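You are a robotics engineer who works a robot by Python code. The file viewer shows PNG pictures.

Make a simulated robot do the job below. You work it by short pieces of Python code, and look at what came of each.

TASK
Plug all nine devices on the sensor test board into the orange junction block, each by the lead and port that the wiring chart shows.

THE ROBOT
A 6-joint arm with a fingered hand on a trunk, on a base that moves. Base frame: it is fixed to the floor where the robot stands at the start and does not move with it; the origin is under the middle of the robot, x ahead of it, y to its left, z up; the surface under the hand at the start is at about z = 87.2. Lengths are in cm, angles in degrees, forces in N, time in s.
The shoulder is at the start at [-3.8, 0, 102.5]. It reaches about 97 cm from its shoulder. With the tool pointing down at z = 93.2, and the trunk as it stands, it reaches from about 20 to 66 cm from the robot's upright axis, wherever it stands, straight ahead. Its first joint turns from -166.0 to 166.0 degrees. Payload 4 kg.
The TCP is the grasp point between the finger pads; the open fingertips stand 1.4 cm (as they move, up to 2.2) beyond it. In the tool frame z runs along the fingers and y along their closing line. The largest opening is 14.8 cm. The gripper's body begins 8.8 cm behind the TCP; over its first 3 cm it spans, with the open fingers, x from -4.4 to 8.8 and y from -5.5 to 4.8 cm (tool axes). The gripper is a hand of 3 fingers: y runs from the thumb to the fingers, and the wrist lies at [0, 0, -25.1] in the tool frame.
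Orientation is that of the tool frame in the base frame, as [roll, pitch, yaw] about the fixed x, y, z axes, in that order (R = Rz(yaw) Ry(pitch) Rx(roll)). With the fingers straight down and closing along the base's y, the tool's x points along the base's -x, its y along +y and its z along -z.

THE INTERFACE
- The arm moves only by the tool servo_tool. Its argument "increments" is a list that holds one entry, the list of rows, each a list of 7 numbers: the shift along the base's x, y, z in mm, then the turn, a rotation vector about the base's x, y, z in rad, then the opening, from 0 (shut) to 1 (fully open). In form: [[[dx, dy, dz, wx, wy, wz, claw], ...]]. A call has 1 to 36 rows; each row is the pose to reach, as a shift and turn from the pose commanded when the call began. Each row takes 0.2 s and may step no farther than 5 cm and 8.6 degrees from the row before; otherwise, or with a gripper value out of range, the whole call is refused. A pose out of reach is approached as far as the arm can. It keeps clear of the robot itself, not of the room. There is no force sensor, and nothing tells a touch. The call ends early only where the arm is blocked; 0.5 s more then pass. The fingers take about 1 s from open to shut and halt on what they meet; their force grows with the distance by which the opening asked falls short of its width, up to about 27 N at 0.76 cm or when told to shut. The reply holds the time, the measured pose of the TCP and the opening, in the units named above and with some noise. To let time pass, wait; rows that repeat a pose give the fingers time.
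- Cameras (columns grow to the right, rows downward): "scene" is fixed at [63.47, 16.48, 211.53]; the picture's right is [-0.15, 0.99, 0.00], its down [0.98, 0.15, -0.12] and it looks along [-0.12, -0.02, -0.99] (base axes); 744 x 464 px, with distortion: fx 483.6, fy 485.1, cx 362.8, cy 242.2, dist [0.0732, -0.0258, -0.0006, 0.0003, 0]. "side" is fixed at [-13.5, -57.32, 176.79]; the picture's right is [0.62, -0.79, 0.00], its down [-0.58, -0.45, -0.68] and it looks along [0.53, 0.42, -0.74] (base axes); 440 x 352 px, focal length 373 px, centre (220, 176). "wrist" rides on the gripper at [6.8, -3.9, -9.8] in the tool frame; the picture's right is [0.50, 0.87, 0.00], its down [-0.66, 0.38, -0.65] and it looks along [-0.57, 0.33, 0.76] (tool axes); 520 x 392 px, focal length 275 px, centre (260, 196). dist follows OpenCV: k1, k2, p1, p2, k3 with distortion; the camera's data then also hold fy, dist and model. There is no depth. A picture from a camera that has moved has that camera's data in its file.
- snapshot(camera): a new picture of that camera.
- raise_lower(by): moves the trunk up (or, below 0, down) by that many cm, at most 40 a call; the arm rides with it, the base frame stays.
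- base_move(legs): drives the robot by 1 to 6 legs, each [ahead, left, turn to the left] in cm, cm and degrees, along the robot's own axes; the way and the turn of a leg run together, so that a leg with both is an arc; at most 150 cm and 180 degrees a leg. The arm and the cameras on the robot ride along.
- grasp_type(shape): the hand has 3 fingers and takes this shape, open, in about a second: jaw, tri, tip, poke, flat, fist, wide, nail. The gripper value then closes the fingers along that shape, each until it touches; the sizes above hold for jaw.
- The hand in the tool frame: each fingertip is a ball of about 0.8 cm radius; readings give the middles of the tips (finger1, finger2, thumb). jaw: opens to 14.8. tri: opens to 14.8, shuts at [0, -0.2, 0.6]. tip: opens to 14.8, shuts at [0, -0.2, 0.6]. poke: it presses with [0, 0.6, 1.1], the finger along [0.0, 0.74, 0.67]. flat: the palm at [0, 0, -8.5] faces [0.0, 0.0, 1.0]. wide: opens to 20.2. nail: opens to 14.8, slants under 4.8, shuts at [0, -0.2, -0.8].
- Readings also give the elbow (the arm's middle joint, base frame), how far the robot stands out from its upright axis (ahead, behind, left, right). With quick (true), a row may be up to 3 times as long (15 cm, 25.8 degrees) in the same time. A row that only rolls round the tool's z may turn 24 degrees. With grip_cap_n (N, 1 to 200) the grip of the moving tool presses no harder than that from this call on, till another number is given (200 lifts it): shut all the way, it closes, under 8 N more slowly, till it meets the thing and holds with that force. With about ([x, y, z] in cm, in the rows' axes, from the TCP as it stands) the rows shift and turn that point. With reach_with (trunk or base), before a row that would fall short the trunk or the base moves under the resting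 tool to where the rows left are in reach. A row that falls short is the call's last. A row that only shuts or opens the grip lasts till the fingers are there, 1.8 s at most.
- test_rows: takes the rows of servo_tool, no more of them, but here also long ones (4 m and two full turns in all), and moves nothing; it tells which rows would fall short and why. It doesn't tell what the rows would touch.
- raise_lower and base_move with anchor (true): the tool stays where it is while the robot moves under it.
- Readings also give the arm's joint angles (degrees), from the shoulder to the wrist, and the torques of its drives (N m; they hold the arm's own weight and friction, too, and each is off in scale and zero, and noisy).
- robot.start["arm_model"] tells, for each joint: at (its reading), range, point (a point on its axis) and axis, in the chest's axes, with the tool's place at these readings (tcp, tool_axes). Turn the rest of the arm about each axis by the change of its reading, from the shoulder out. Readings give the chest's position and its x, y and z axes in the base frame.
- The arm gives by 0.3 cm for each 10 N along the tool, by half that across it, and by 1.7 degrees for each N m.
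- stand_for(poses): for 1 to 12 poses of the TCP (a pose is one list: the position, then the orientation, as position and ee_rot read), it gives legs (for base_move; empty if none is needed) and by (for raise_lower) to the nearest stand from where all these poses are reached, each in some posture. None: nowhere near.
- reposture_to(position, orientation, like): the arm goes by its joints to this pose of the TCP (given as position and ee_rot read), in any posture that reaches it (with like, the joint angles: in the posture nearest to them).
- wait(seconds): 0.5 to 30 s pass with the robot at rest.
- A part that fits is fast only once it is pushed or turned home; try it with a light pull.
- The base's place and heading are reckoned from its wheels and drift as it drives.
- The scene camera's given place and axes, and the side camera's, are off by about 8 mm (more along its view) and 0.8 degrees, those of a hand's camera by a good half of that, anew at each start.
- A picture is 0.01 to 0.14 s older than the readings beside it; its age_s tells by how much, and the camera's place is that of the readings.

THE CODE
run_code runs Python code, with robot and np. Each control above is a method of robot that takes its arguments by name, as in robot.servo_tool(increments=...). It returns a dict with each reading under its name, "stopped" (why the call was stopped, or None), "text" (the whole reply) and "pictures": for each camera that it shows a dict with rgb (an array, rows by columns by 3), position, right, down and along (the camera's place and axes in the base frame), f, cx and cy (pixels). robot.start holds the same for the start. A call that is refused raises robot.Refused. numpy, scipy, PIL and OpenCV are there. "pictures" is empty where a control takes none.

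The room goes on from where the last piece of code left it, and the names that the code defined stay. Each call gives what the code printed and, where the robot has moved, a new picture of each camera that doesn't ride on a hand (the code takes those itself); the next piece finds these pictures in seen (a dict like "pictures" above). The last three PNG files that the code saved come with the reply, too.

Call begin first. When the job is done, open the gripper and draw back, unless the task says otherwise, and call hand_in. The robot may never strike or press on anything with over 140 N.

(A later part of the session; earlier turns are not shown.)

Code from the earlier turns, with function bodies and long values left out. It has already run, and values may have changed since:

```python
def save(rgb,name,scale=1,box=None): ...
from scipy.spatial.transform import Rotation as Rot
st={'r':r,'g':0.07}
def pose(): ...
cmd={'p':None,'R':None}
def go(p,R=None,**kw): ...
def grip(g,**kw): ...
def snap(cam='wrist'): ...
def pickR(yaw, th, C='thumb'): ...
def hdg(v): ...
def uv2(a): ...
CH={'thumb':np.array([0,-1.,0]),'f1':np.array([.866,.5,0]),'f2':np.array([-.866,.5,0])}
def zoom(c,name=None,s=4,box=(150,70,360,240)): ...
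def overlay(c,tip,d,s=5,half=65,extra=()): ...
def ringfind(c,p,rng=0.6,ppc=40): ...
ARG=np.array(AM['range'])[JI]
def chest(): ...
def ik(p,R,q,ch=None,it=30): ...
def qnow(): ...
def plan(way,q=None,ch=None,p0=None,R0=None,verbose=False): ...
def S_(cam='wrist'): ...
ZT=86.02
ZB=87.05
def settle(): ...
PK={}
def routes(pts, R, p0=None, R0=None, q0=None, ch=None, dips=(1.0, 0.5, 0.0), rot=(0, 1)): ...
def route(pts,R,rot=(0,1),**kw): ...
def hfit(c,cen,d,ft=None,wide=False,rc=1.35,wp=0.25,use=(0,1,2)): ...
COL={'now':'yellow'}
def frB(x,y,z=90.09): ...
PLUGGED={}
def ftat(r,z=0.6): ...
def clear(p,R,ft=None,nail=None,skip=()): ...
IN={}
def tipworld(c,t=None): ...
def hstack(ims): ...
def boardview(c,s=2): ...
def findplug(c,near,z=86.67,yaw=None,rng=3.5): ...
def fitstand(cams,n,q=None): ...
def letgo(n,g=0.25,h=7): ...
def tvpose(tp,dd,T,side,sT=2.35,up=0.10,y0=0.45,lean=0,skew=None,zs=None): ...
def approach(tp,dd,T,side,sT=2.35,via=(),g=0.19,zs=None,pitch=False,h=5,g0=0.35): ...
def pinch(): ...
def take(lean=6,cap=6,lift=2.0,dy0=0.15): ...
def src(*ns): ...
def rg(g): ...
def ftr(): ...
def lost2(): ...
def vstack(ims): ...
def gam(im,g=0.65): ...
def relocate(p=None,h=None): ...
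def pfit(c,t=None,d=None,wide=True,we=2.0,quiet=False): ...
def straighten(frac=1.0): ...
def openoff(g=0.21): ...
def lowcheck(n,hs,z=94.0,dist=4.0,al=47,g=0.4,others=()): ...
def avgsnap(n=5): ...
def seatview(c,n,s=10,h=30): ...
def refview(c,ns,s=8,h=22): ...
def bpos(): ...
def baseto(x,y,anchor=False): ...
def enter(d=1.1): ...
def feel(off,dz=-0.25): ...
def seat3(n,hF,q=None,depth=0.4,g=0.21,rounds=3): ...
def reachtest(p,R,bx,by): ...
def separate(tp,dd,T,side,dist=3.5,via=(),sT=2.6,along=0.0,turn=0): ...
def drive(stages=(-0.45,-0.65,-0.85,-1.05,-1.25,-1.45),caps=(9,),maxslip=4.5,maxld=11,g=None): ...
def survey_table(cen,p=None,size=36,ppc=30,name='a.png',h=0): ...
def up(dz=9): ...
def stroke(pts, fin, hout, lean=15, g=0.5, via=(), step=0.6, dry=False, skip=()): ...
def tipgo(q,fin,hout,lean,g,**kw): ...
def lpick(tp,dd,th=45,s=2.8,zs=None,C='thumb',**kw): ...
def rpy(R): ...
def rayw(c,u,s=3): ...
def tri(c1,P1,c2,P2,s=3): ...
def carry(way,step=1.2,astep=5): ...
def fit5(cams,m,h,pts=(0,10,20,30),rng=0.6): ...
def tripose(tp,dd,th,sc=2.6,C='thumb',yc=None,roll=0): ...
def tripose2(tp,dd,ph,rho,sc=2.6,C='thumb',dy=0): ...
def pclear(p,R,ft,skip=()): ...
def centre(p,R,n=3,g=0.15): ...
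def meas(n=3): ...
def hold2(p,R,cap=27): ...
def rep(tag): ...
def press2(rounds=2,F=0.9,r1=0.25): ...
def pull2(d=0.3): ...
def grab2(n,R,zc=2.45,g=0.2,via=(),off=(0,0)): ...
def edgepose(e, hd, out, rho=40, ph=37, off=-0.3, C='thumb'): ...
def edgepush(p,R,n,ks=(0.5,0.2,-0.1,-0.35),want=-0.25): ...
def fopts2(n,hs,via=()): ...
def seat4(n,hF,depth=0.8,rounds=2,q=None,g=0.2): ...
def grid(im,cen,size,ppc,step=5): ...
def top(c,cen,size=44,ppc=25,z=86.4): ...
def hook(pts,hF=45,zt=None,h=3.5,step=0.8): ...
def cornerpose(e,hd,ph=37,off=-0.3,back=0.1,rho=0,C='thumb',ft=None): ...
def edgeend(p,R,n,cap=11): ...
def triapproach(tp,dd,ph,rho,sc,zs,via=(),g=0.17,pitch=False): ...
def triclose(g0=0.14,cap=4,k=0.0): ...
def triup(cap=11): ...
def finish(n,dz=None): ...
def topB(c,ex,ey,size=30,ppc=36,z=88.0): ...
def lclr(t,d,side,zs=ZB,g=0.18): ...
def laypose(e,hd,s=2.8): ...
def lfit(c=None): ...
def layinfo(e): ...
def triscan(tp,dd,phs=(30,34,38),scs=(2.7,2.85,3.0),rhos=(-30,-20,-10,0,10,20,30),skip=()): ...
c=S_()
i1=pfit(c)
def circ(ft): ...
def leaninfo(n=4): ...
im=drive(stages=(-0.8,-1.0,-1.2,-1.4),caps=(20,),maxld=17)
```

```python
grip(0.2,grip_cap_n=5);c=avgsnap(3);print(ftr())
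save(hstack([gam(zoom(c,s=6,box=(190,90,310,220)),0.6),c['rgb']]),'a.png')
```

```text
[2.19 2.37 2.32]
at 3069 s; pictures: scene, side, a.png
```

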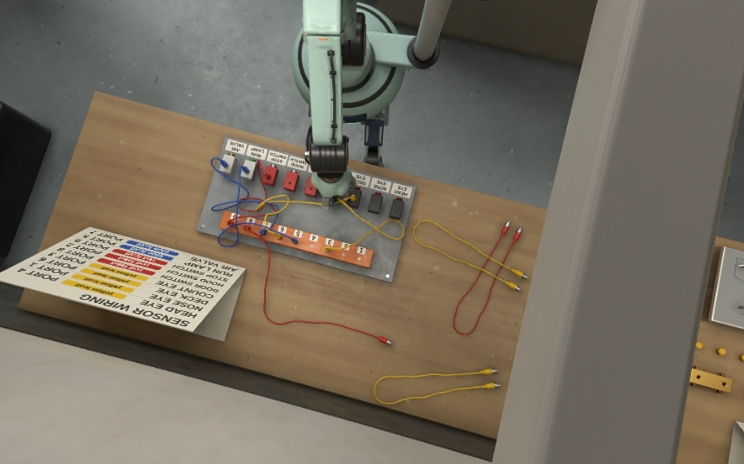

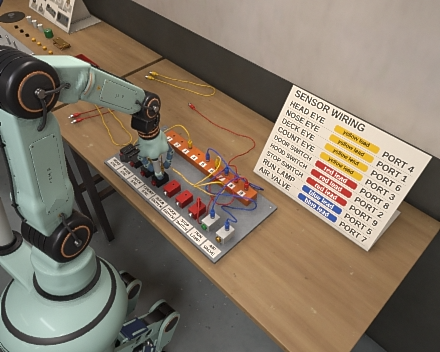

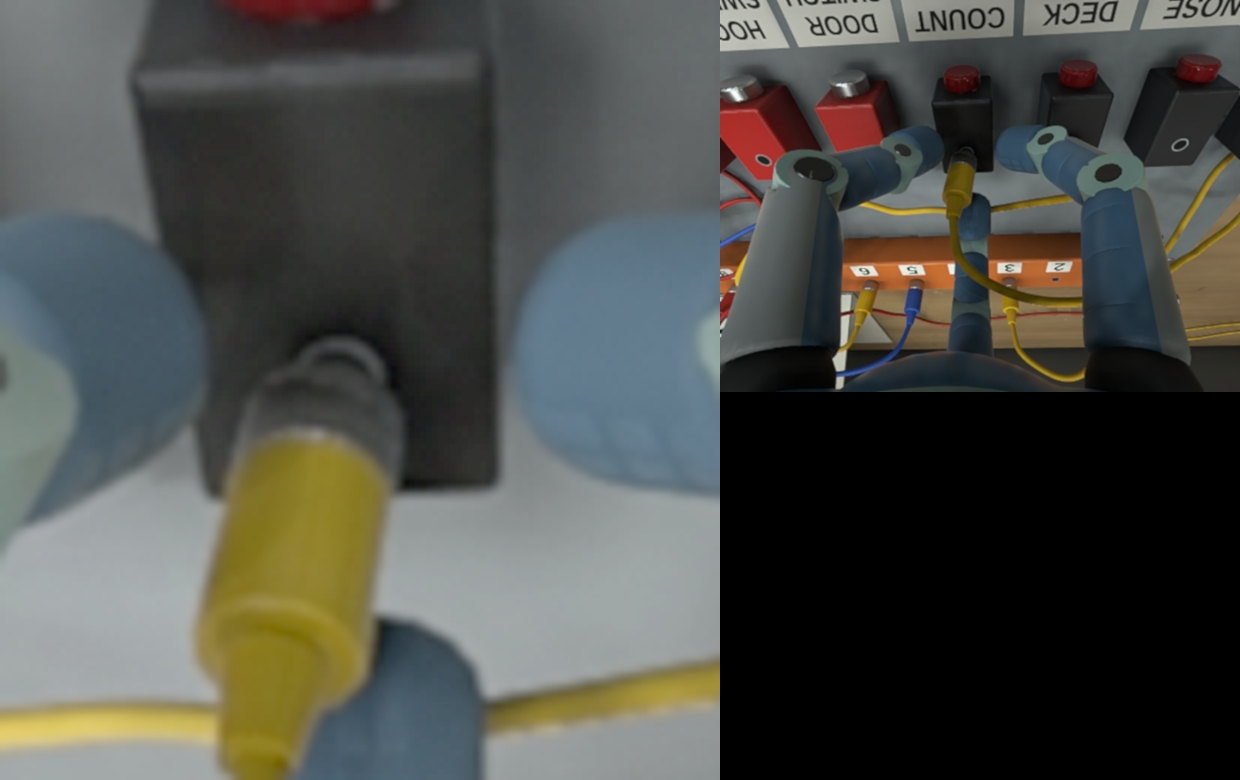

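```python
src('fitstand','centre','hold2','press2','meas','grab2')
t,d=fitstand([c],'COUNT',IN['qs']);print(t,d);save(gam(overlay(c,t,d,s=5,half=60)),'a.png')
```

```text
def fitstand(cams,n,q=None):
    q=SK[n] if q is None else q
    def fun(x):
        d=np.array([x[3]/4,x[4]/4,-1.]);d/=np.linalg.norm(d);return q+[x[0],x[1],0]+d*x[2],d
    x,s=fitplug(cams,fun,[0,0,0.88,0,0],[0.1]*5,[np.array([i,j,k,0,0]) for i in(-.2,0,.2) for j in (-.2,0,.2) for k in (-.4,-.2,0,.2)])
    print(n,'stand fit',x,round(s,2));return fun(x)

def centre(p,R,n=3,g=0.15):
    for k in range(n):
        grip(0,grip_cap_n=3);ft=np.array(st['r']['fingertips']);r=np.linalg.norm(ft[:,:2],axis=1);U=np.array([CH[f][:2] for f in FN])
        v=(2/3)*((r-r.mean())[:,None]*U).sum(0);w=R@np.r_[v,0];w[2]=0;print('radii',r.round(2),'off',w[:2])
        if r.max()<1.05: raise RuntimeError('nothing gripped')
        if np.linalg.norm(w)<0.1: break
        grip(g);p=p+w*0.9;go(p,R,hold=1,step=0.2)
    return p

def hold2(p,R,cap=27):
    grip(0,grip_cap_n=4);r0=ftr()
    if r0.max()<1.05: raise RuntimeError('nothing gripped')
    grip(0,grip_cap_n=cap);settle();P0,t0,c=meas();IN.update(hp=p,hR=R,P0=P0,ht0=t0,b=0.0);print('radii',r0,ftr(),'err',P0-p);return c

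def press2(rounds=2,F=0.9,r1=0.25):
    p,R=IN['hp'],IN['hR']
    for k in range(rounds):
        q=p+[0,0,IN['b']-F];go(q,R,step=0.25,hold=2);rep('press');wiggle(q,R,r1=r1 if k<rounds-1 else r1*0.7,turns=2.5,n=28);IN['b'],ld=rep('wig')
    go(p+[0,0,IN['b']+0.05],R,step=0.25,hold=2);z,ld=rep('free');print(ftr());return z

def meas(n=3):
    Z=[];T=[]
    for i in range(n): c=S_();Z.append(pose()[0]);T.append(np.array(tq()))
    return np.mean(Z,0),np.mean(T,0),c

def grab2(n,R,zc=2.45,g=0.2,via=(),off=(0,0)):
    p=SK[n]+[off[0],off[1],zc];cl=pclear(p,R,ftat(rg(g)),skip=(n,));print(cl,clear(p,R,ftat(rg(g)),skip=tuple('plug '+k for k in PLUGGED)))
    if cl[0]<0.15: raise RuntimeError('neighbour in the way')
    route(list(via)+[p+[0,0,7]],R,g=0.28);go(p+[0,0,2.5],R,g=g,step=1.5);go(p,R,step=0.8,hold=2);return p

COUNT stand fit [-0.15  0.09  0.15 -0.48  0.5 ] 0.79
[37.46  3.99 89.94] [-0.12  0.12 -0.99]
at 3069 s; pictures: a.png
```

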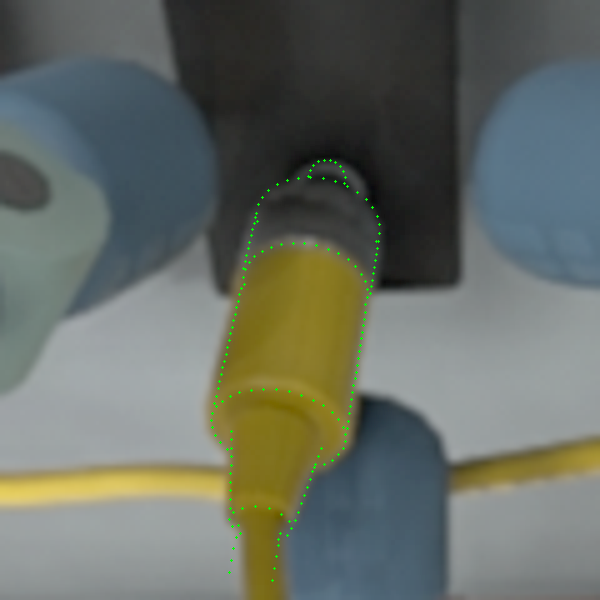

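```python
R=pickR(230,0,'thumb');q=IN['qs'];p=np.array([q[0]+0.2,q[1]-0.2,90.09+2.4+0.88-0.4])
print(pclear(p,R,ftat(rg(0.2))),cmd['p'],p)
go(p,R,g=0.2,step=0.25,astep=3,hold=1);settle();c0=S_()
p=centre(p,R,n=3);c1=S_();print(p-q,pose()[0]-q)
save(hstack([gam(zoom(k,s=5,box=(195,95,305,215)),0.6) for k in (c0,c1)]),'a.png');o=leaninfo()
```

```text
(1.69, 'DECK', 2) [37.44  3.99 92.91] [37.83  3.67 92.97]
radii [1.07 1.55 1.19] off [ 0.26 -0.12]
radii [1.21 1.2  1.4 ] off [-0.09 -0.09]
radii [1.34 1.24 1.16] off [0.01 0.1 ]
[ 0.37 -0.3   2.88] [ 0.39 -0.17  2.77]
tripod centre - socket [ 0.37 -0.18  2.18] r 1.89 ring shift [0.12 0.06] 0.75 tool z [-0. -0. -1.]
at 3079 s; pictures: scene, side, a.png
```

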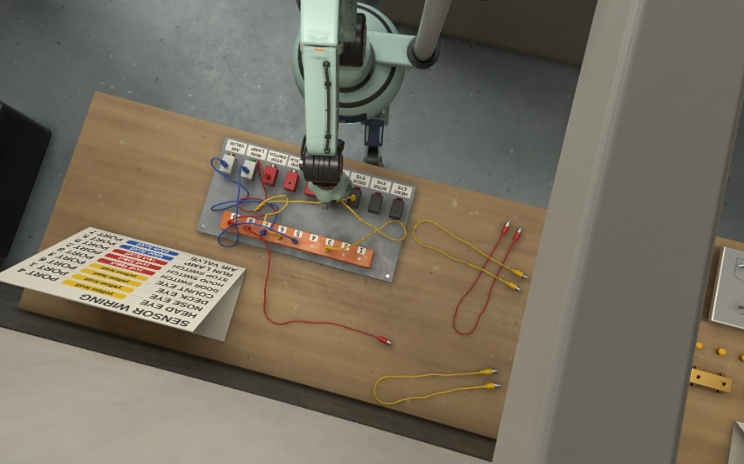

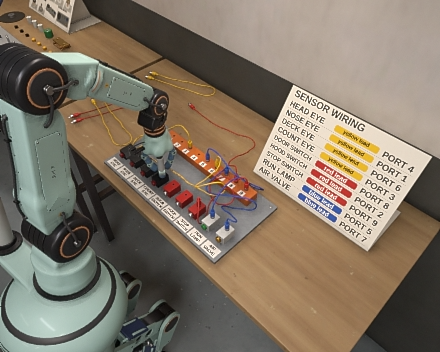

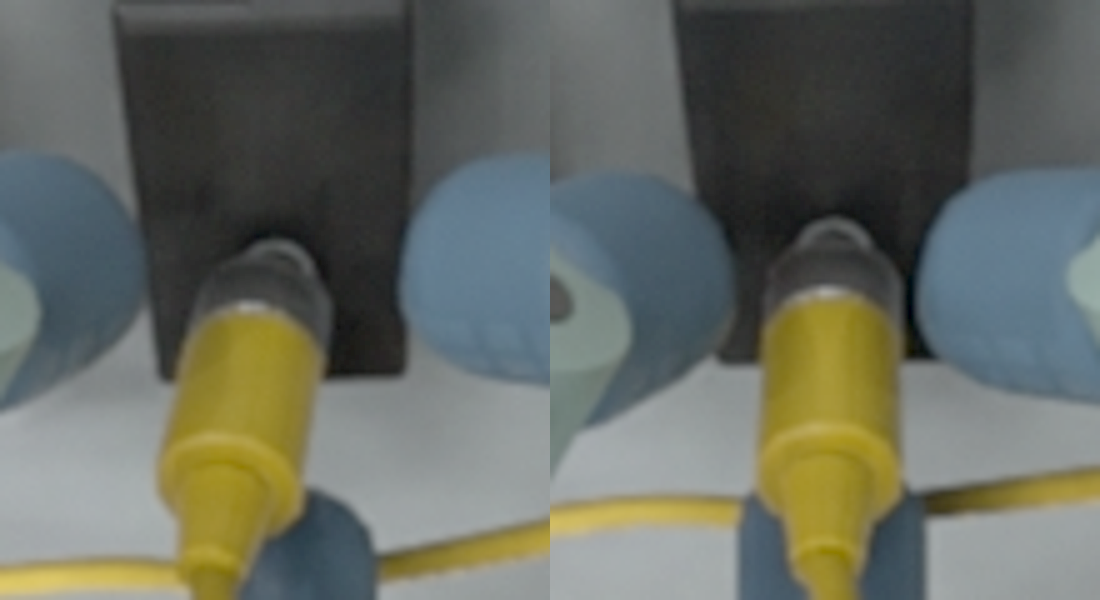

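```python
grip(0,grip_cap_n=4);grip(0,grip_cap_n=8);print(ftr())
p=p+[-0.22,0.08,0];go(p,R,step=0.1,hold=1);print(ftr());grip(0,grip_cap_n=17);settle();P0,t0,c0=meas();IN.update(hp=p,hR=R,P0=P0,ht0=t0,b=0.0);print(ftr(),P0-p)
for dz in (0.25,0.5,0.75,0.95):
    go(p-[0,0,dz],R,step=0.2,hold=2);z,ld=rep('dz %.2f'%dz);print(ftr())
    if ftr().min()<0.75: break
c1=S_();save(hstack([gam(zoom(k,s=5,box=(195,95,305,215)),0.6) for k in (c0,c1)]),'a.png')
```

```text
[1.37 1.29 1.21]
[1.37 1.29 1.21]
[1.3  1.26 1.08] [-0.03  0.12 -0.12]
dz 0.25 0.04 (2) | [1.37 1.26 1.08]
dz 0.50 -0.16 (6) | [1.25 1.26 1.08]
dz 0.75 -0.26 (10) | [1.25 1.26 1.08]
dz 0.95 -0.60 (8) | [1.25 1.26 1.08]
at 3087 s; pictures: scene, side, a.png
```

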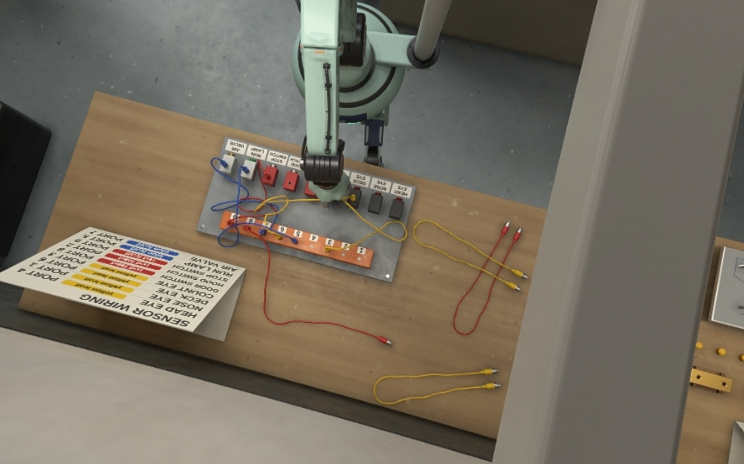

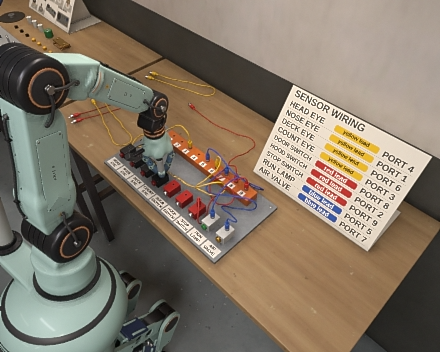

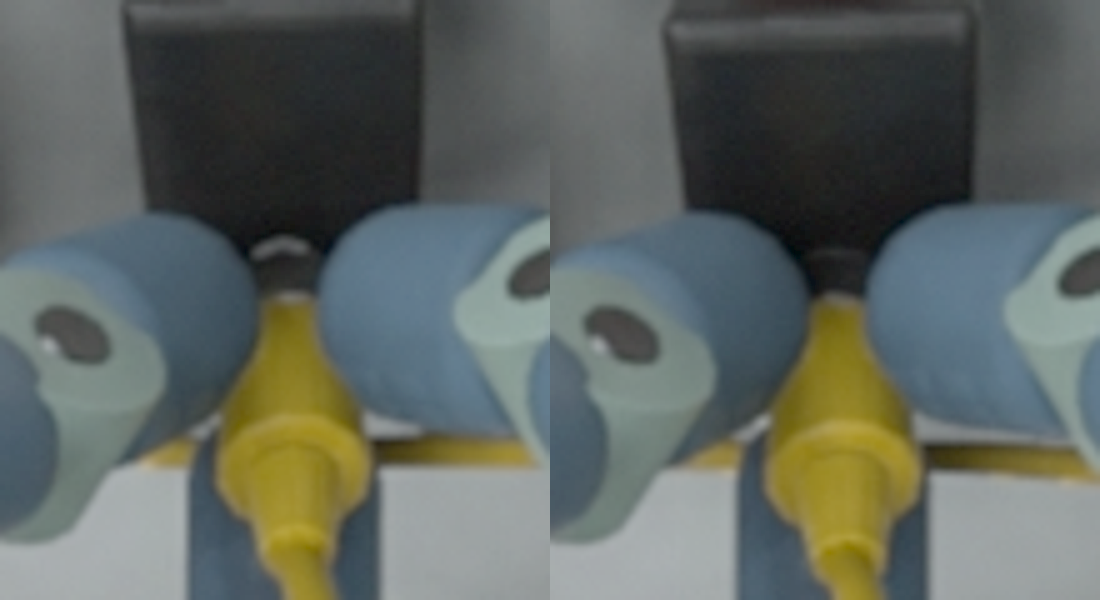

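```python
IN['b']=-0.55;press2(1,F=0.8);letgo('COUNT',g=0.22,h=7)
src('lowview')
im=lowcheck('COUNT',(215,200,230,190),z=95,dist=6.5,al=47,g=0.6);c=avgsnap();save(vstack([seatview(c,'COUNT',s=8,h=28),seatview(c,'DECK',s=8,h=28)]),'a.png');save(c['rgb'],'b.png',2)
```

```text
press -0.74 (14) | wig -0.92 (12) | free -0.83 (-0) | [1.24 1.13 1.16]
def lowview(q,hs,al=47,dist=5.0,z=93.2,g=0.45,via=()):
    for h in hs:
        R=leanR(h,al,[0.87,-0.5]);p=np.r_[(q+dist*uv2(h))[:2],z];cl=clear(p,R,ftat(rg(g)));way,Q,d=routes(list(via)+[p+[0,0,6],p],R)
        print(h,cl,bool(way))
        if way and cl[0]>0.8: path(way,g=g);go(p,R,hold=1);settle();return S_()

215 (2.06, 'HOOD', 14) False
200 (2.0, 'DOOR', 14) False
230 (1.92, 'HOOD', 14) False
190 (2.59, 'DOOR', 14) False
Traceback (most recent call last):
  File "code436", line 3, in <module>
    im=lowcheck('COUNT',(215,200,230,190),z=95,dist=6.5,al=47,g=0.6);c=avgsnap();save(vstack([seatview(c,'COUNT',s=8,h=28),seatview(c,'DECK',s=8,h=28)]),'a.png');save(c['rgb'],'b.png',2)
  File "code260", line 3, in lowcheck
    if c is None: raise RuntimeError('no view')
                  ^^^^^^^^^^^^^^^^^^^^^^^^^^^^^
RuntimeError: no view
at 3099 s; pictures: scene, side
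```

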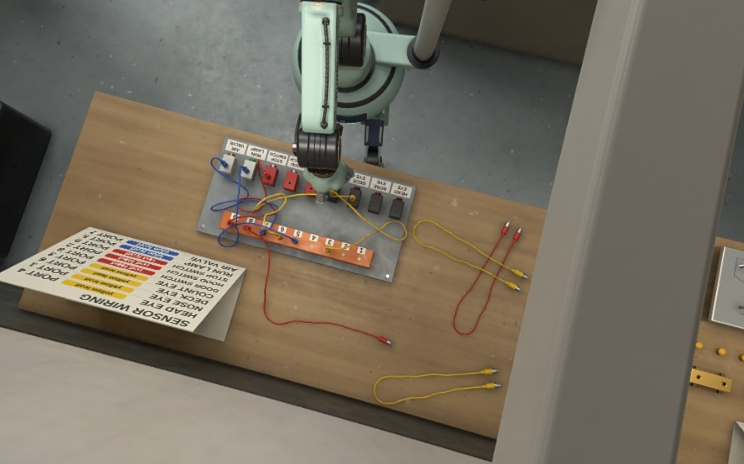

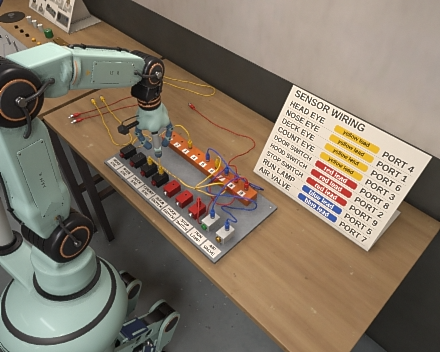

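```python
print(PLUGGED.keys())
go(cmd['p']+[3,2,2],g=0.6)
im=lowcheck('COUNT',(125,115,135,55,45),z=96,dist=7,al=45,g=0.6);c=avgsnap();save(vstack([seatview(c,'COUNT',s=8,h=28),seatview(c,'DECK',s=8,h=28)]),'a.png');save(c['rgb'],'b.png',2)
```

```text
dict_keys(['AIR', 'p7', 'p9', 'p6', 'DECK', 'STOP', 'p3', 'p8', 'p5', 'RUN', 'COUNT'])
125 (2.71, 'plug DECK', 0) True
at 3103 s; pictures: scene, side, a.png, b.png
```

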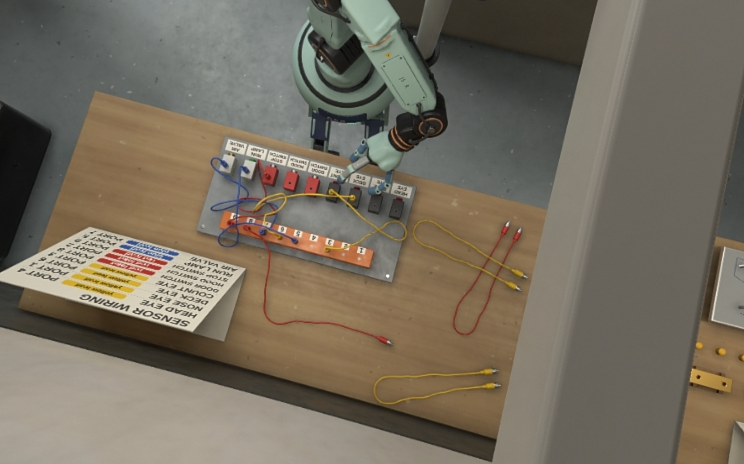

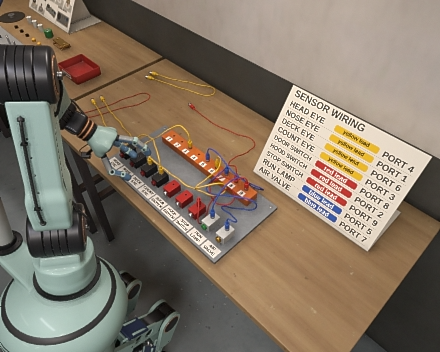

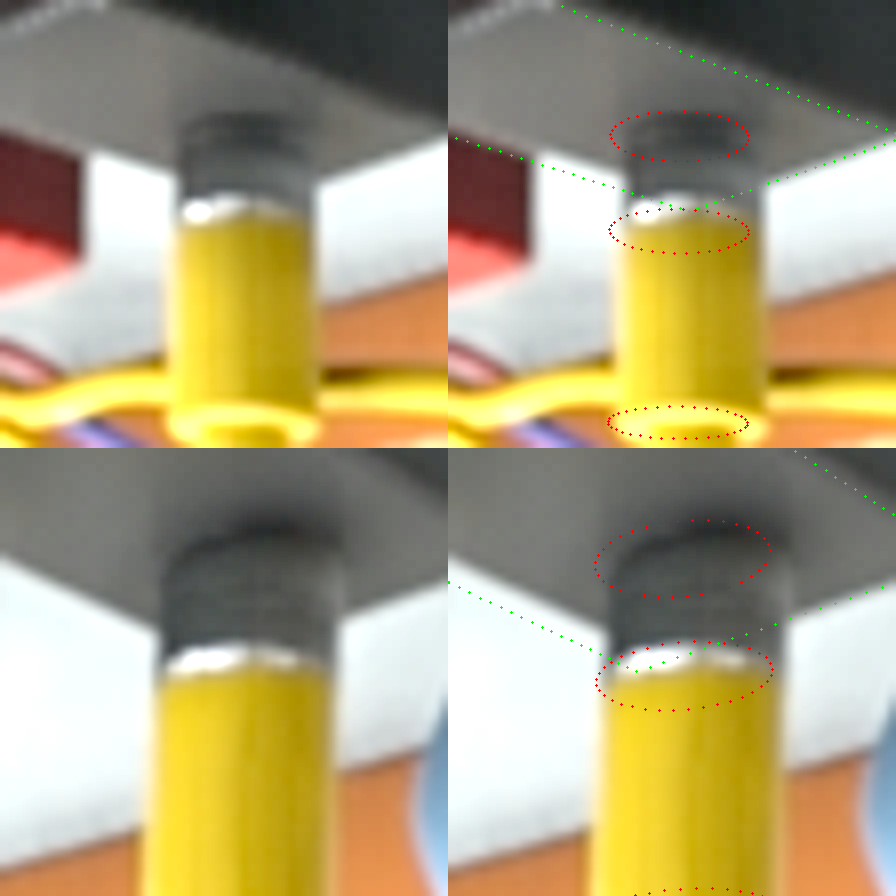

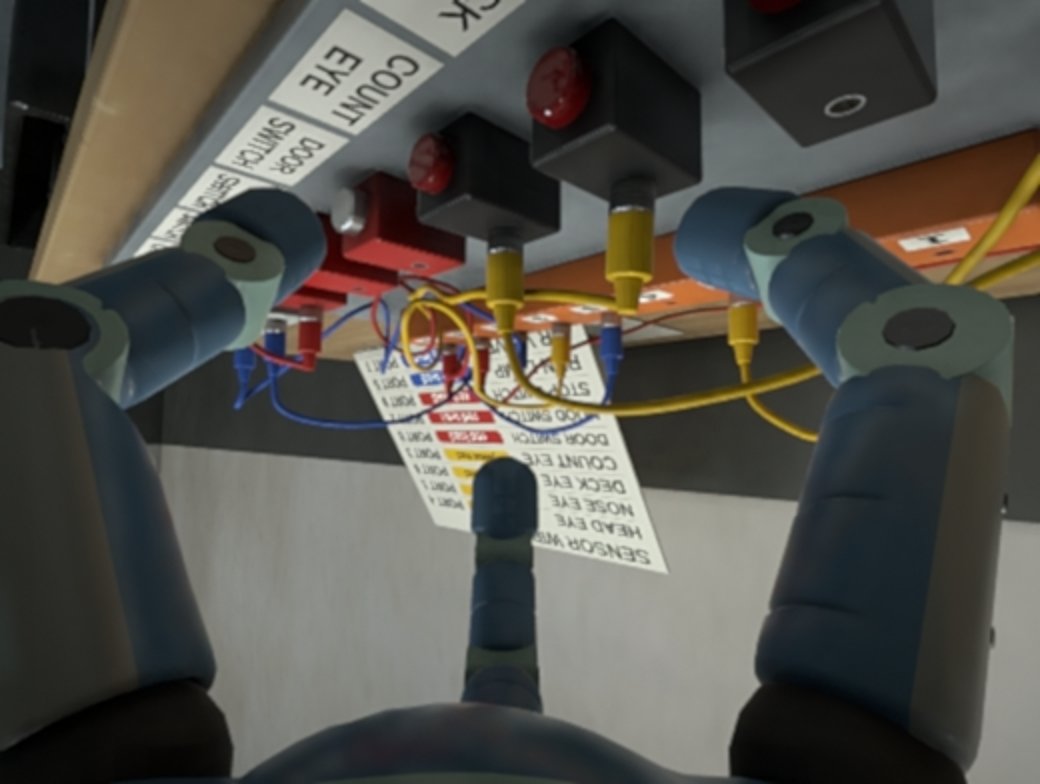

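```python
route([cmd['p']+[4,0,5],np.array([50,16,106.])],pickR(232,0),g=0.7);settle();c=avgsnap(3);sc=snap('scene')
save(c['rgb'],'a.png',2);save(top(sc,(58,18),size=84,ppc=13),'b.png')
```

```text
at 3107 s; pictures: scene, side, a.png, b.png
```

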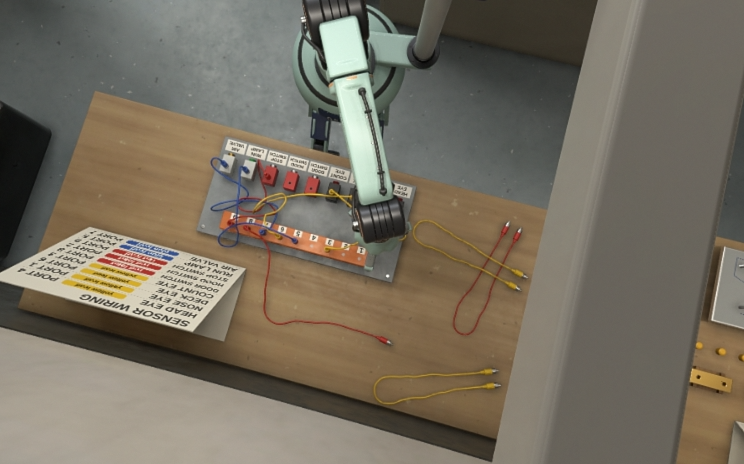

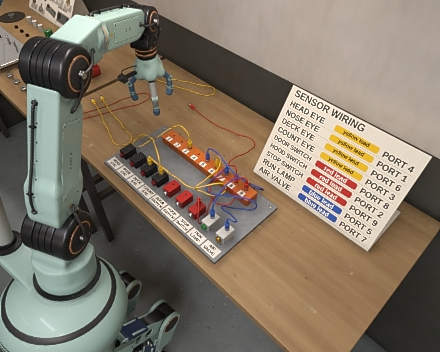

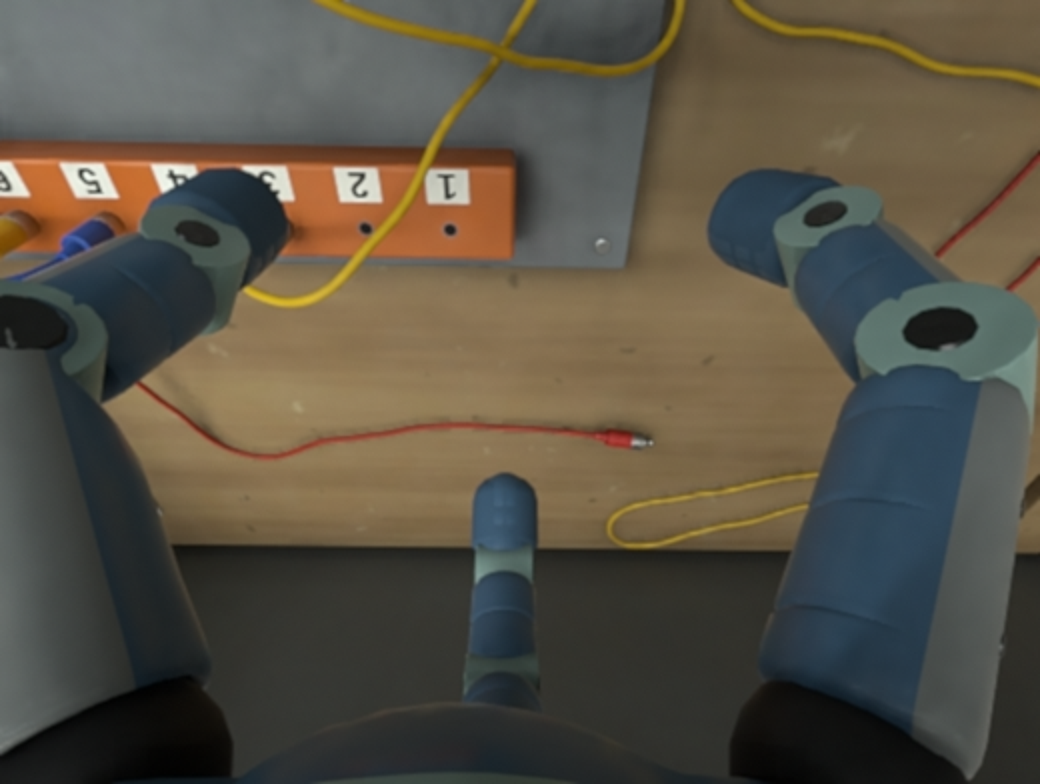

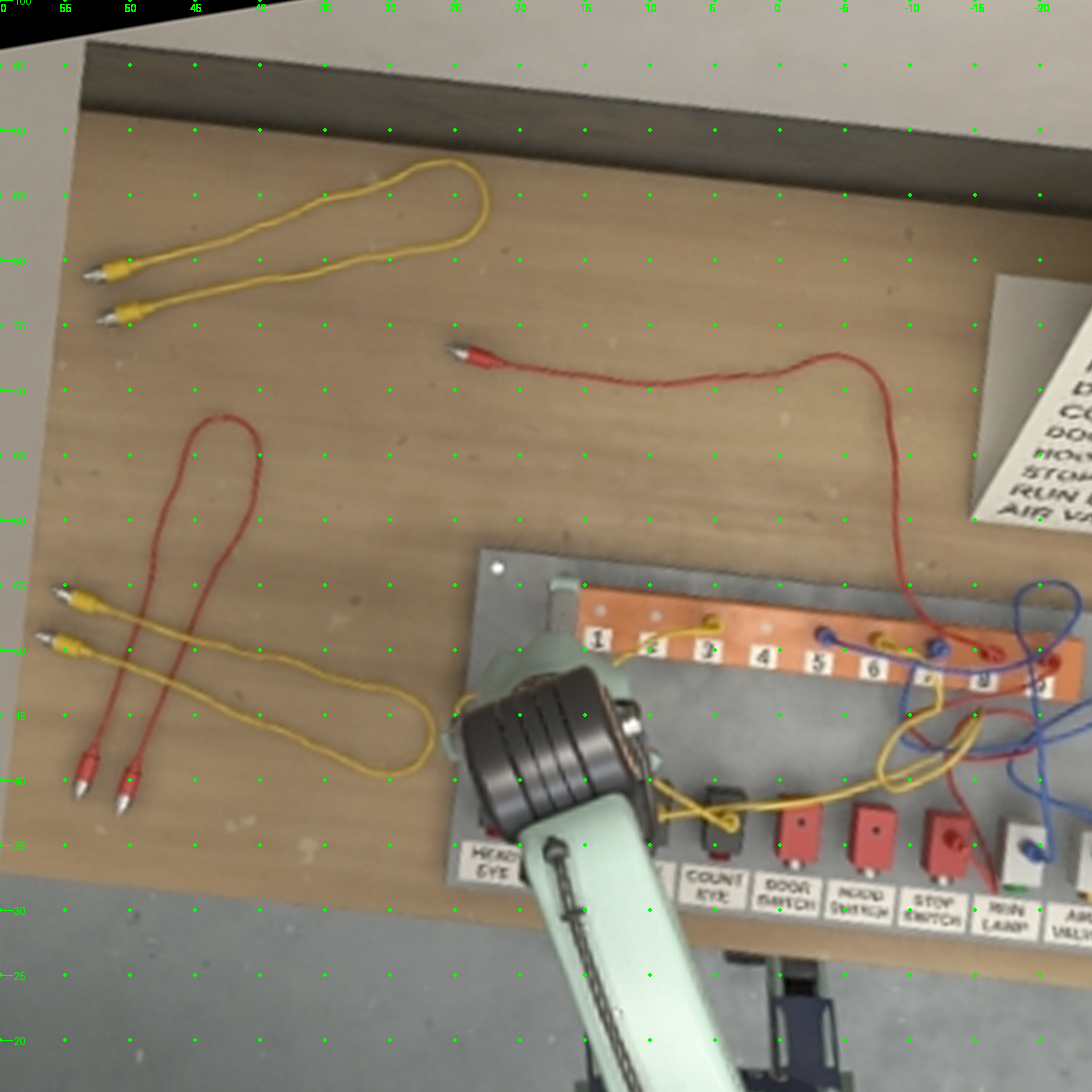

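```python
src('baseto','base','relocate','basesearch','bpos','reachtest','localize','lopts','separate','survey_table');print(bpos())
```

```text
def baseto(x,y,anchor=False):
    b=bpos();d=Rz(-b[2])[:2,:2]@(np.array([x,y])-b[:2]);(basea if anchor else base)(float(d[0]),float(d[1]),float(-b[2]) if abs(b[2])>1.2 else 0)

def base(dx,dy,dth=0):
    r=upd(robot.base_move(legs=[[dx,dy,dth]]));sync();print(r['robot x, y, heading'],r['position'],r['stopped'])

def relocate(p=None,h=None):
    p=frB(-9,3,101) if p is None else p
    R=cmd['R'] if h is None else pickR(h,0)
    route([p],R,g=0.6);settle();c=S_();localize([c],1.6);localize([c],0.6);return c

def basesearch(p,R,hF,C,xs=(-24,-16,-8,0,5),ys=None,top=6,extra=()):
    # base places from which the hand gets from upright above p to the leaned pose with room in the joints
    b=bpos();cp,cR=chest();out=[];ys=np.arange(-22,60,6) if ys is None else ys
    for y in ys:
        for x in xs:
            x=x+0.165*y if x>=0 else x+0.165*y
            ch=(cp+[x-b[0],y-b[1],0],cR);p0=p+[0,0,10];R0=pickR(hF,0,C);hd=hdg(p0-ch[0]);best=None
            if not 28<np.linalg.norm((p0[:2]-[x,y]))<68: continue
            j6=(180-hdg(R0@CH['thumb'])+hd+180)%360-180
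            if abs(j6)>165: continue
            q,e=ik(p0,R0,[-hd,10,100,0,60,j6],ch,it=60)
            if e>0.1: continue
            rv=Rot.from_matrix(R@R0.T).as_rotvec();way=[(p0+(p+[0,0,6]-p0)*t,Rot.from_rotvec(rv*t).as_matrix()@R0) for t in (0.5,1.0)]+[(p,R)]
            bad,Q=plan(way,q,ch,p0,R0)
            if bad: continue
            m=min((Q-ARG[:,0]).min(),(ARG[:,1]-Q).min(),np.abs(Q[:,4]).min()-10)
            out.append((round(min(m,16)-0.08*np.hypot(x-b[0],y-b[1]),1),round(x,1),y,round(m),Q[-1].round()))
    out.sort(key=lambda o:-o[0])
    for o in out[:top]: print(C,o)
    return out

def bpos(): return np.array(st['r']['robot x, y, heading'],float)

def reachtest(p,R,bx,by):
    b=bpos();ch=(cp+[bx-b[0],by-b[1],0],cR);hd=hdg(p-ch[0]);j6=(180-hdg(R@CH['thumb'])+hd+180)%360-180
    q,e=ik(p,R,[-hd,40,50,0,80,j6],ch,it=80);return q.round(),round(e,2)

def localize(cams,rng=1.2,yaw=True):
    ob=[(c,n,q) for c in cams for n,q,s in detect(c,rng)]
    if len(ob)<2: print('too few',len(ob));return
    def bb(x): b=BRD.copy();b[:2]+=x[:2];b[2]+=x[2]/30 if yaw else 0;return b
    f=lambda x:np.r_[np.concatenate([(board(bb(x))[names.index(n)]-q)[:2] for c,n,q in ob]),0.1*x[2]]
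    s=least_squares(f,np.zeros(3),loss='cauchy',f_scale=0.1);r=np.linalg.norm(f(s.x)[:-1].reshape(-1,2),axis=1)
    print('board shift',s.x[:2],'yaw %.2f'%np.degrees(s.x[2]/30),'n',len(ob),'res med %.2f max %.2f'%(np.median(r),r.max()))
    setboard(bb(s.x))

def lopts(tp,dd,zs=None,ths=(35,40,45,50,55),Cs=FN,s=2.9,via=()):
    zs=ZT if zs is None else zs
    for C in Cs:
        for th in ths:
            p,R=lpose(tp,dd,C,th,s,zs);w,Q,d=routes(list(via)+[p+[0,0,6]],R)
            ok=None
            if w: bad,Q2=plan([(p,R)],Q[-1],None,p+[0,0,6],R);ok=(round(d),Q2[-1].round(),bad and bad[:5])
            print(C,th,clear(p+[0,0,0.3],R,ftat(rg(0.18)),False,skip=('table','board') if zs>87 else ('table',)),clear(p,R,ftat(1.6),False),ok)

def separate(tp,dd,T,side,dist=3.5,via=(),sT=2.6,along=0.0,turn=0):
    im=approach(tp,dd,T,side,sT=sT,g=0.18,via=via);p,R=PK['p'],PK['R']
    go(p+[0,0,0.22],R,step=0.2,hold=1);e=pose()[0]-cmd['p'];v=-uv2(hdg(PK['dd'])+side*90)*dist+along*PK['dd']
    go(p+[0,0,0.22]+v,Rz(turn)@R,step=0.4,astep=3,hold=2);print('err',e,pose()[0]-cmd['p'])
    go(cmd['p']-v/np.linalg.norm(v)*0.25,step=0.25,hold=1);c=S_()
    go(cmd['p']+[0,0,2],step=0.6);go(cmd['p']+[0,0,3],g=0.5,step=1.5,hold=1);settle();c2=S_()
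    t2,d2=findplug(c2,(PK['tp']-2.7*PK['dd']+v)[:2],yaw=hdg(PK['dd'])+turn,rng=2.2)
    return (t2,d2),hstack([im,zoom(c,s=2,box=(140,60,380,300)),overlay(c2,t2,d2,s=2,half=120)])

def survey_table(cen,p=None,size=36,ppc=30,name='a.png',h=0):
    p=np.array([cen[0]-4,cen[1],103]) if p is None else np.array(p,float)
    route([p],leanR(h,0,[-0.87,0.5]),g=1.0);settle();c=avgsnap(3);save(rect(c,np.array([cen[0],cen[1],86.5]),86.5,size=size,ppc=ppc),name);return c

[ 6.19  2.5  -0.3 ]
at 3107 s; pictures: none, as the robot has not moved
```

```python
baseto(9.5,20);c=relocate(frB(-9,14,102),232);save(boardview(c,2),'a.png');print(bpos(),qnow())
```

```text
[9.73, 19.91, -0.6] [53.48, 33.71, 105.93] None
board shift [0.   0.29] yaw -0.12 n 5 res med 0.01 max 1.77
board shift [-0.   -0.01] yaw -0.01 n 3 res med 0.01 max 0.02
[ 9.73 19.95 -0.6 ] [ 14.2  -6.8 113.5   2.9  62.8 -67.9]
at 3112 s; pictures: scene, side, a.png
```

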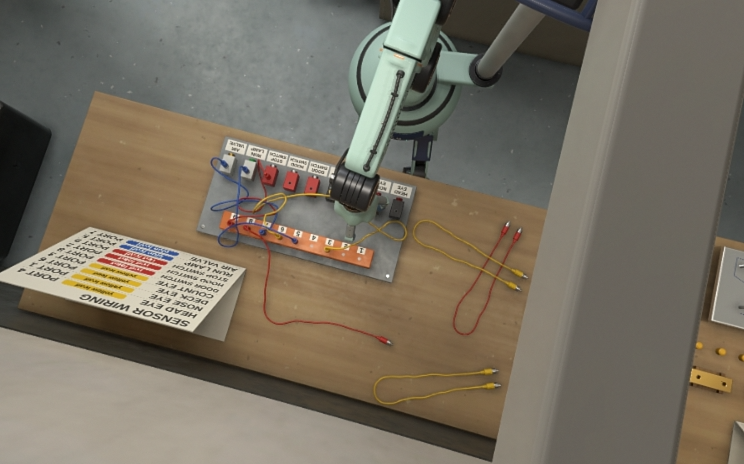

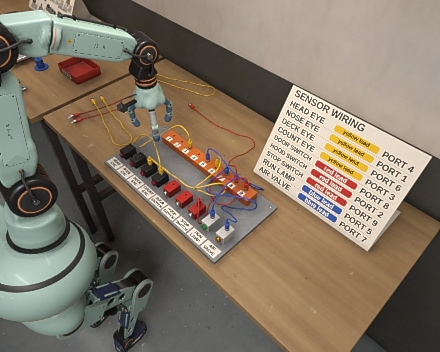

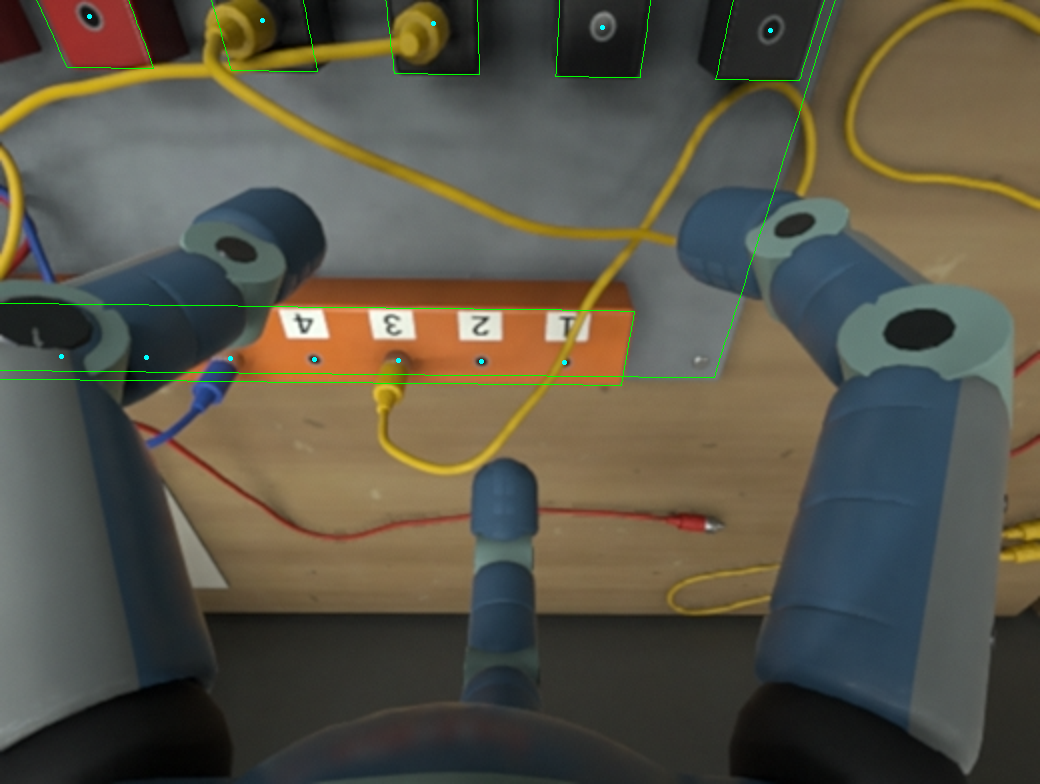

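```python
COL['now']='red'
R=pickR(155,0,'thumb');route([np.array([60,22,103.]),np.array([70,22,95.])],R,g=0.6);settle();c=avgsnap(3)
tp,dd=findplug(c,(72.5,23),yaw=75)
p,R=tvpose(tp,dd,'thumb',1,2.3,zs=ZT);bad,Q=plan([(p+[0,0,5],R),(p,R)]);print(bad,Q[-1])
e=frB(1.5,17.0);d=uv2(178);t=e+2.7*d;t[2]=90.75
for ph in (36,42):
    p2,R2=tripose2(t,d,ph,0,2.95);w,Q,dl=routes([p2+[0,0,6],p2],R2);print(ph,clear(p2,R2,ftat(1.35)),(dl,Q[-1]) if w else Q)
save(hstack([overlay(c,tp,dd,s=4,half=60),c['rgb']]),'a.png')
```

```text
plug [73.93 24.05 86.67] 71.4 0.76
None [-2.01 45.91 51.72 -0.4  71.55 30.12]
36 (-0.42, 'block', 0) ['limit [  6.33  45.82  51.39  -2.7  116.86  -1.63]', 'limit [  6.21  50.37  48.71  -2.86 118.44  -4.21]', 'limit [  6.23  50.16  49.45  -2.77 117.46  -4.5 ]', 'limit [  2.98  38.59  54.58  -0.11 100.   171.15]', 'limit [  3.12  28.49  70.54   0.21  82.34 171.  ]', 'limit [  3.31  19.97  84.37   0.69  65.22 170.64]']
42 (-0.37, 'block', 0) ['limit [  6.13  50.28  50.41  -2.96 116.37  -5.26]', 'limit [  6.13  50.29  50.4   -2.96 116.37  -5.26]', 'limit [  6.13  50.29  50.4   -2.96 116.37  -5.26]', 'limit [  3.    35.98  58.63  -0.04  95.89 171.14]', 'limit [  3.13  27.3   72.33   0.26  80.38 170.98]', 'limit [  3.3   19.81  84.51   0.69  65.19 170.65]']
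at 3117 s; pictures: scene, side, a.png
```

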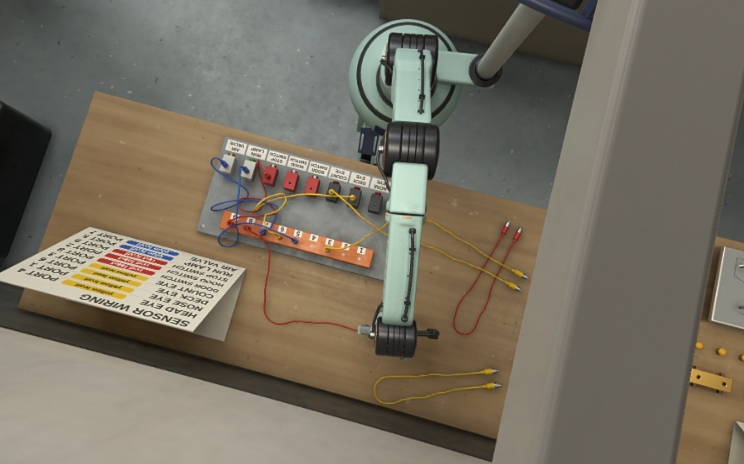

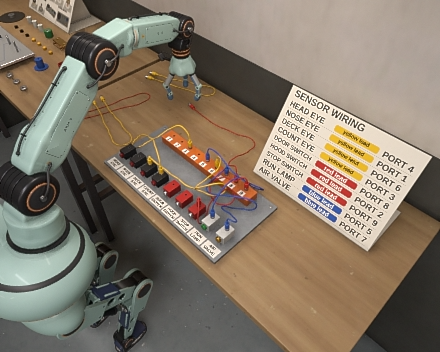

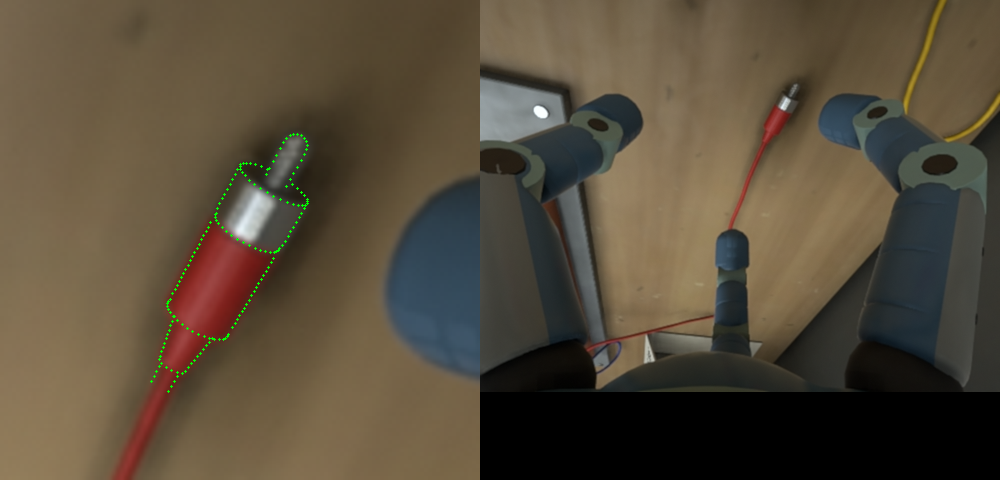

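```python
cp,cR=chest();print(cp,cR.round(2),ARG)
def iktest(p,R,db=(0,0,0)):
    ch=(cp+np.array(db,float),cR);hd=hdg(p-25*R[:,2]-ch[0]);j6=(180-hdg(R@CH['thumb'])+hd+180)%360-180
    q,e=ik(p,R,[-hd,40,60,0,90,j6],ch,it=100);return q.round(),round(e,2)
for nm,e,h in (('far edge',frB(1.5,17),178),('far edge',frB(1.5,17),160),('corner',frB(1.5,19.9),205),('corner',frB(1.5,19.9),220),('board corner',frB(3.4,26.1,ZB),205),('board corner',frB(3.4,26.1,ZB),220)):
    d=uv2(h);t=e+2.7*d;t[2]=e[2]+0.66
    for ph in (36,44):
        p2,R2=tripose2(t,d,ph,0,2.95);print(nm,h,ph,clear(p2,R2,ftat(1.35))[0],iktest(p2,R2),iktest(p2,R2,(0,0,10)))
print(robot.stand_for(poses=[list(p2)+list(Rot.from_matrix(R2).as_euler('xyz',degrees=True))])['text'][:300])
```

```text
[  3.29  20.13 102.98] [[ 0.98  0.01  0.19]
 [-0.01  1.   -0.  ]
 [-0.19  0.    0.98]] [[-164.  164.]
 [ -84.  118.]
 [   2.  147.]
 [-164.  164.]
 [-115.  115.]
 [-172.  172.]]
far edge 178 36 -0.42 (array([  6.,  56.,  42.,  -4., 125.,  -6.]), np.float64(0.01)) (array([  6.,  65.,  40.,  -3., 118.,  -5.]), np.float64(0.0))
far edge 178 44 -0.35 (array([  6.,  48.,  53.,  -3., 114.,  -5.]), np.float64(0.0)) (array([  6.,  56.,  54.,  -3., 105.,  -5.]), np.float64(0.0))
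far edge 160 36 -0.5 (array([ 11.,  56.,  43.,   9., 124.,   8.]), np.float64(0.01)) (array([ 11.,  65.,  42.,   9., 117.,   7.]), np.float64(0.0))
far edge 160 44 -0.4 (array([ 11.,  48.,  54.,   8., 113.,   7.]), np.float64(0.0)) (array([ 11.,  56.,  55.,   8., 104.,   6.]), np.float64(0.0))
corner 205 36 0.24 (array([ -5.,  52.,  51., -20., 117., -21.]), np.float64(0.0)) (array([ -4.,  61.,  50., -19., 110., -19.]), np.float64(0.0))
corner 205 44 0.24 (array([ -4.,  45.,  60., -17., 108., -20.]), np.float64(0.0)) (array([ -4.,  53.,  61., -16.,  99., -18.]), np.float64(0.0))
corner 220 36 0.33 (array([ -9.,  47.,  61., -28., 109., -28.]), np.float64(0.0)) (array([ -9.,  56.,  61., -27., 101., -25.]), np.float64(0.0))
corner 220 44 0.33 (array([ -8.,  41.,  68., -25., 101., -28.]), np.float64(0.0)) (array([ -8.,  50.,  69., -24.,  92., -24.]), np.float64(0.0))
board corner 205 36 0.24 (array([ -9.,  65.,  29., -18., 127., -20.]), np.float64(0.01)) (array([ -9.,  77.,  21., -18., 124., -19.]), np.float64(0.0))
board corner 205 44 0.24 (array([ -9.,  55.,  46., -15., 113., -17.]), np.float64(0.0)) (array([ -8.,  64.,  44., -14., 106., -15.]), np.float64(0.0))
board corner 220 36 0.33 (array([-13.,  58.,  44., -26., 116., -27.]), np.float64(0.0)) (array([-13.,  68.,  41., -25., 111., -25.]), np.float64(0.0))
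board corner 220 44 0.33 (array([-12.,  50.,  55., -23., 106., -25.]), np.float64(0.0)) (array([-12.,  59.,  54., -22.,  99., -23.]), np.float64(0.0))
legs: [[15.0, 0.0, 0.0]]
by: 0.0
at 3117 s; pictures: scene, side
```

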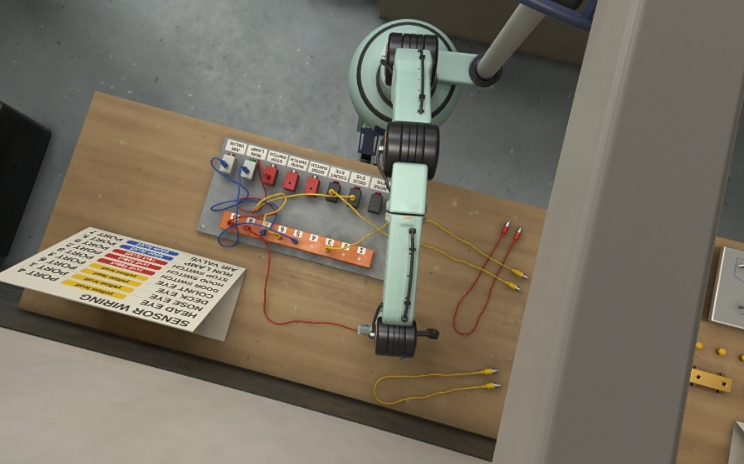

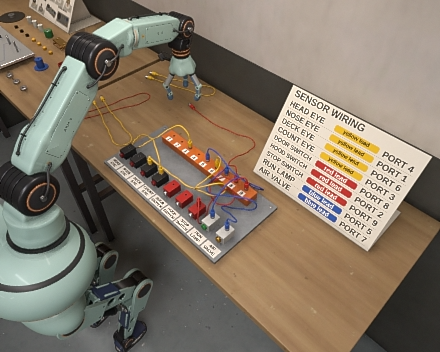

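```python
im=approach(tp,dd,'thumb',+1,sT=2.3,g=0.19,g0=0.35)
def take2():
    im=take();c=PK['c'];R=PK['R'];p=PK['p']-R@(0.15*CH[PK['T']]);t0=R.T@(PK['tp']-p)+[0,0,0.15];d0=R.T@PK['dd']
    a=(PK['htp'].copy(),PK['hd'].copy(),PK['hs']);i2=hfit(c,t0-2.4*d0,d0,rc=1.33,wide=False,wp=0.05);print(pinch());return hstack([gam(im),gam(i2)])
i2=take2();save(hstack([im,i2]),'a.png')
```

```text
5cm [73.89 24.02 86.67] 71.5 -0.0 0.75
2.0 [73.95 24.12 86.67] 70.9 -0.0 0.71 off [0.03 0.11 0.  ] (10.92, 'board', 19)
0.4 [73.99 24.04 86.67] 70.8 -0.0 0.68 off [ 0.04 -0.08  0.  ] (10.94, 'board', 19)
press 0.27 0.44 cap2 [ 1.19  0.68 -1.34  0.93  0.05 -1.73] cap [ 1.13  0.75 -1.35  0.75  0.02 -1.58]
hfit tip [ 2.6  -0.95  0.87] dir [ 0.99 -0.17 -0.02] phi 91.1 score 0.65 dist [1.46 1.31 1.24] s [1.72 4.14 2.41]
U-T offset 0.69 (T 2.41 U 1.72 L 4.14) pinch s 2.07 off 0.36 gap 2.69
hfit tip [ 2.6  -0.95  0.86] dir [ 0.99 -0.17 -0.02] phi 91.2 score 0.65 dist [1.46 1.32 1.24] s [1.73 4.14 2.41]
(np.float64(2.0690686251684234), np.float64(0.3564619189219974), np.float64(2.6898884735245066))
at 3129 s; pictures: scene, side, a.png
```

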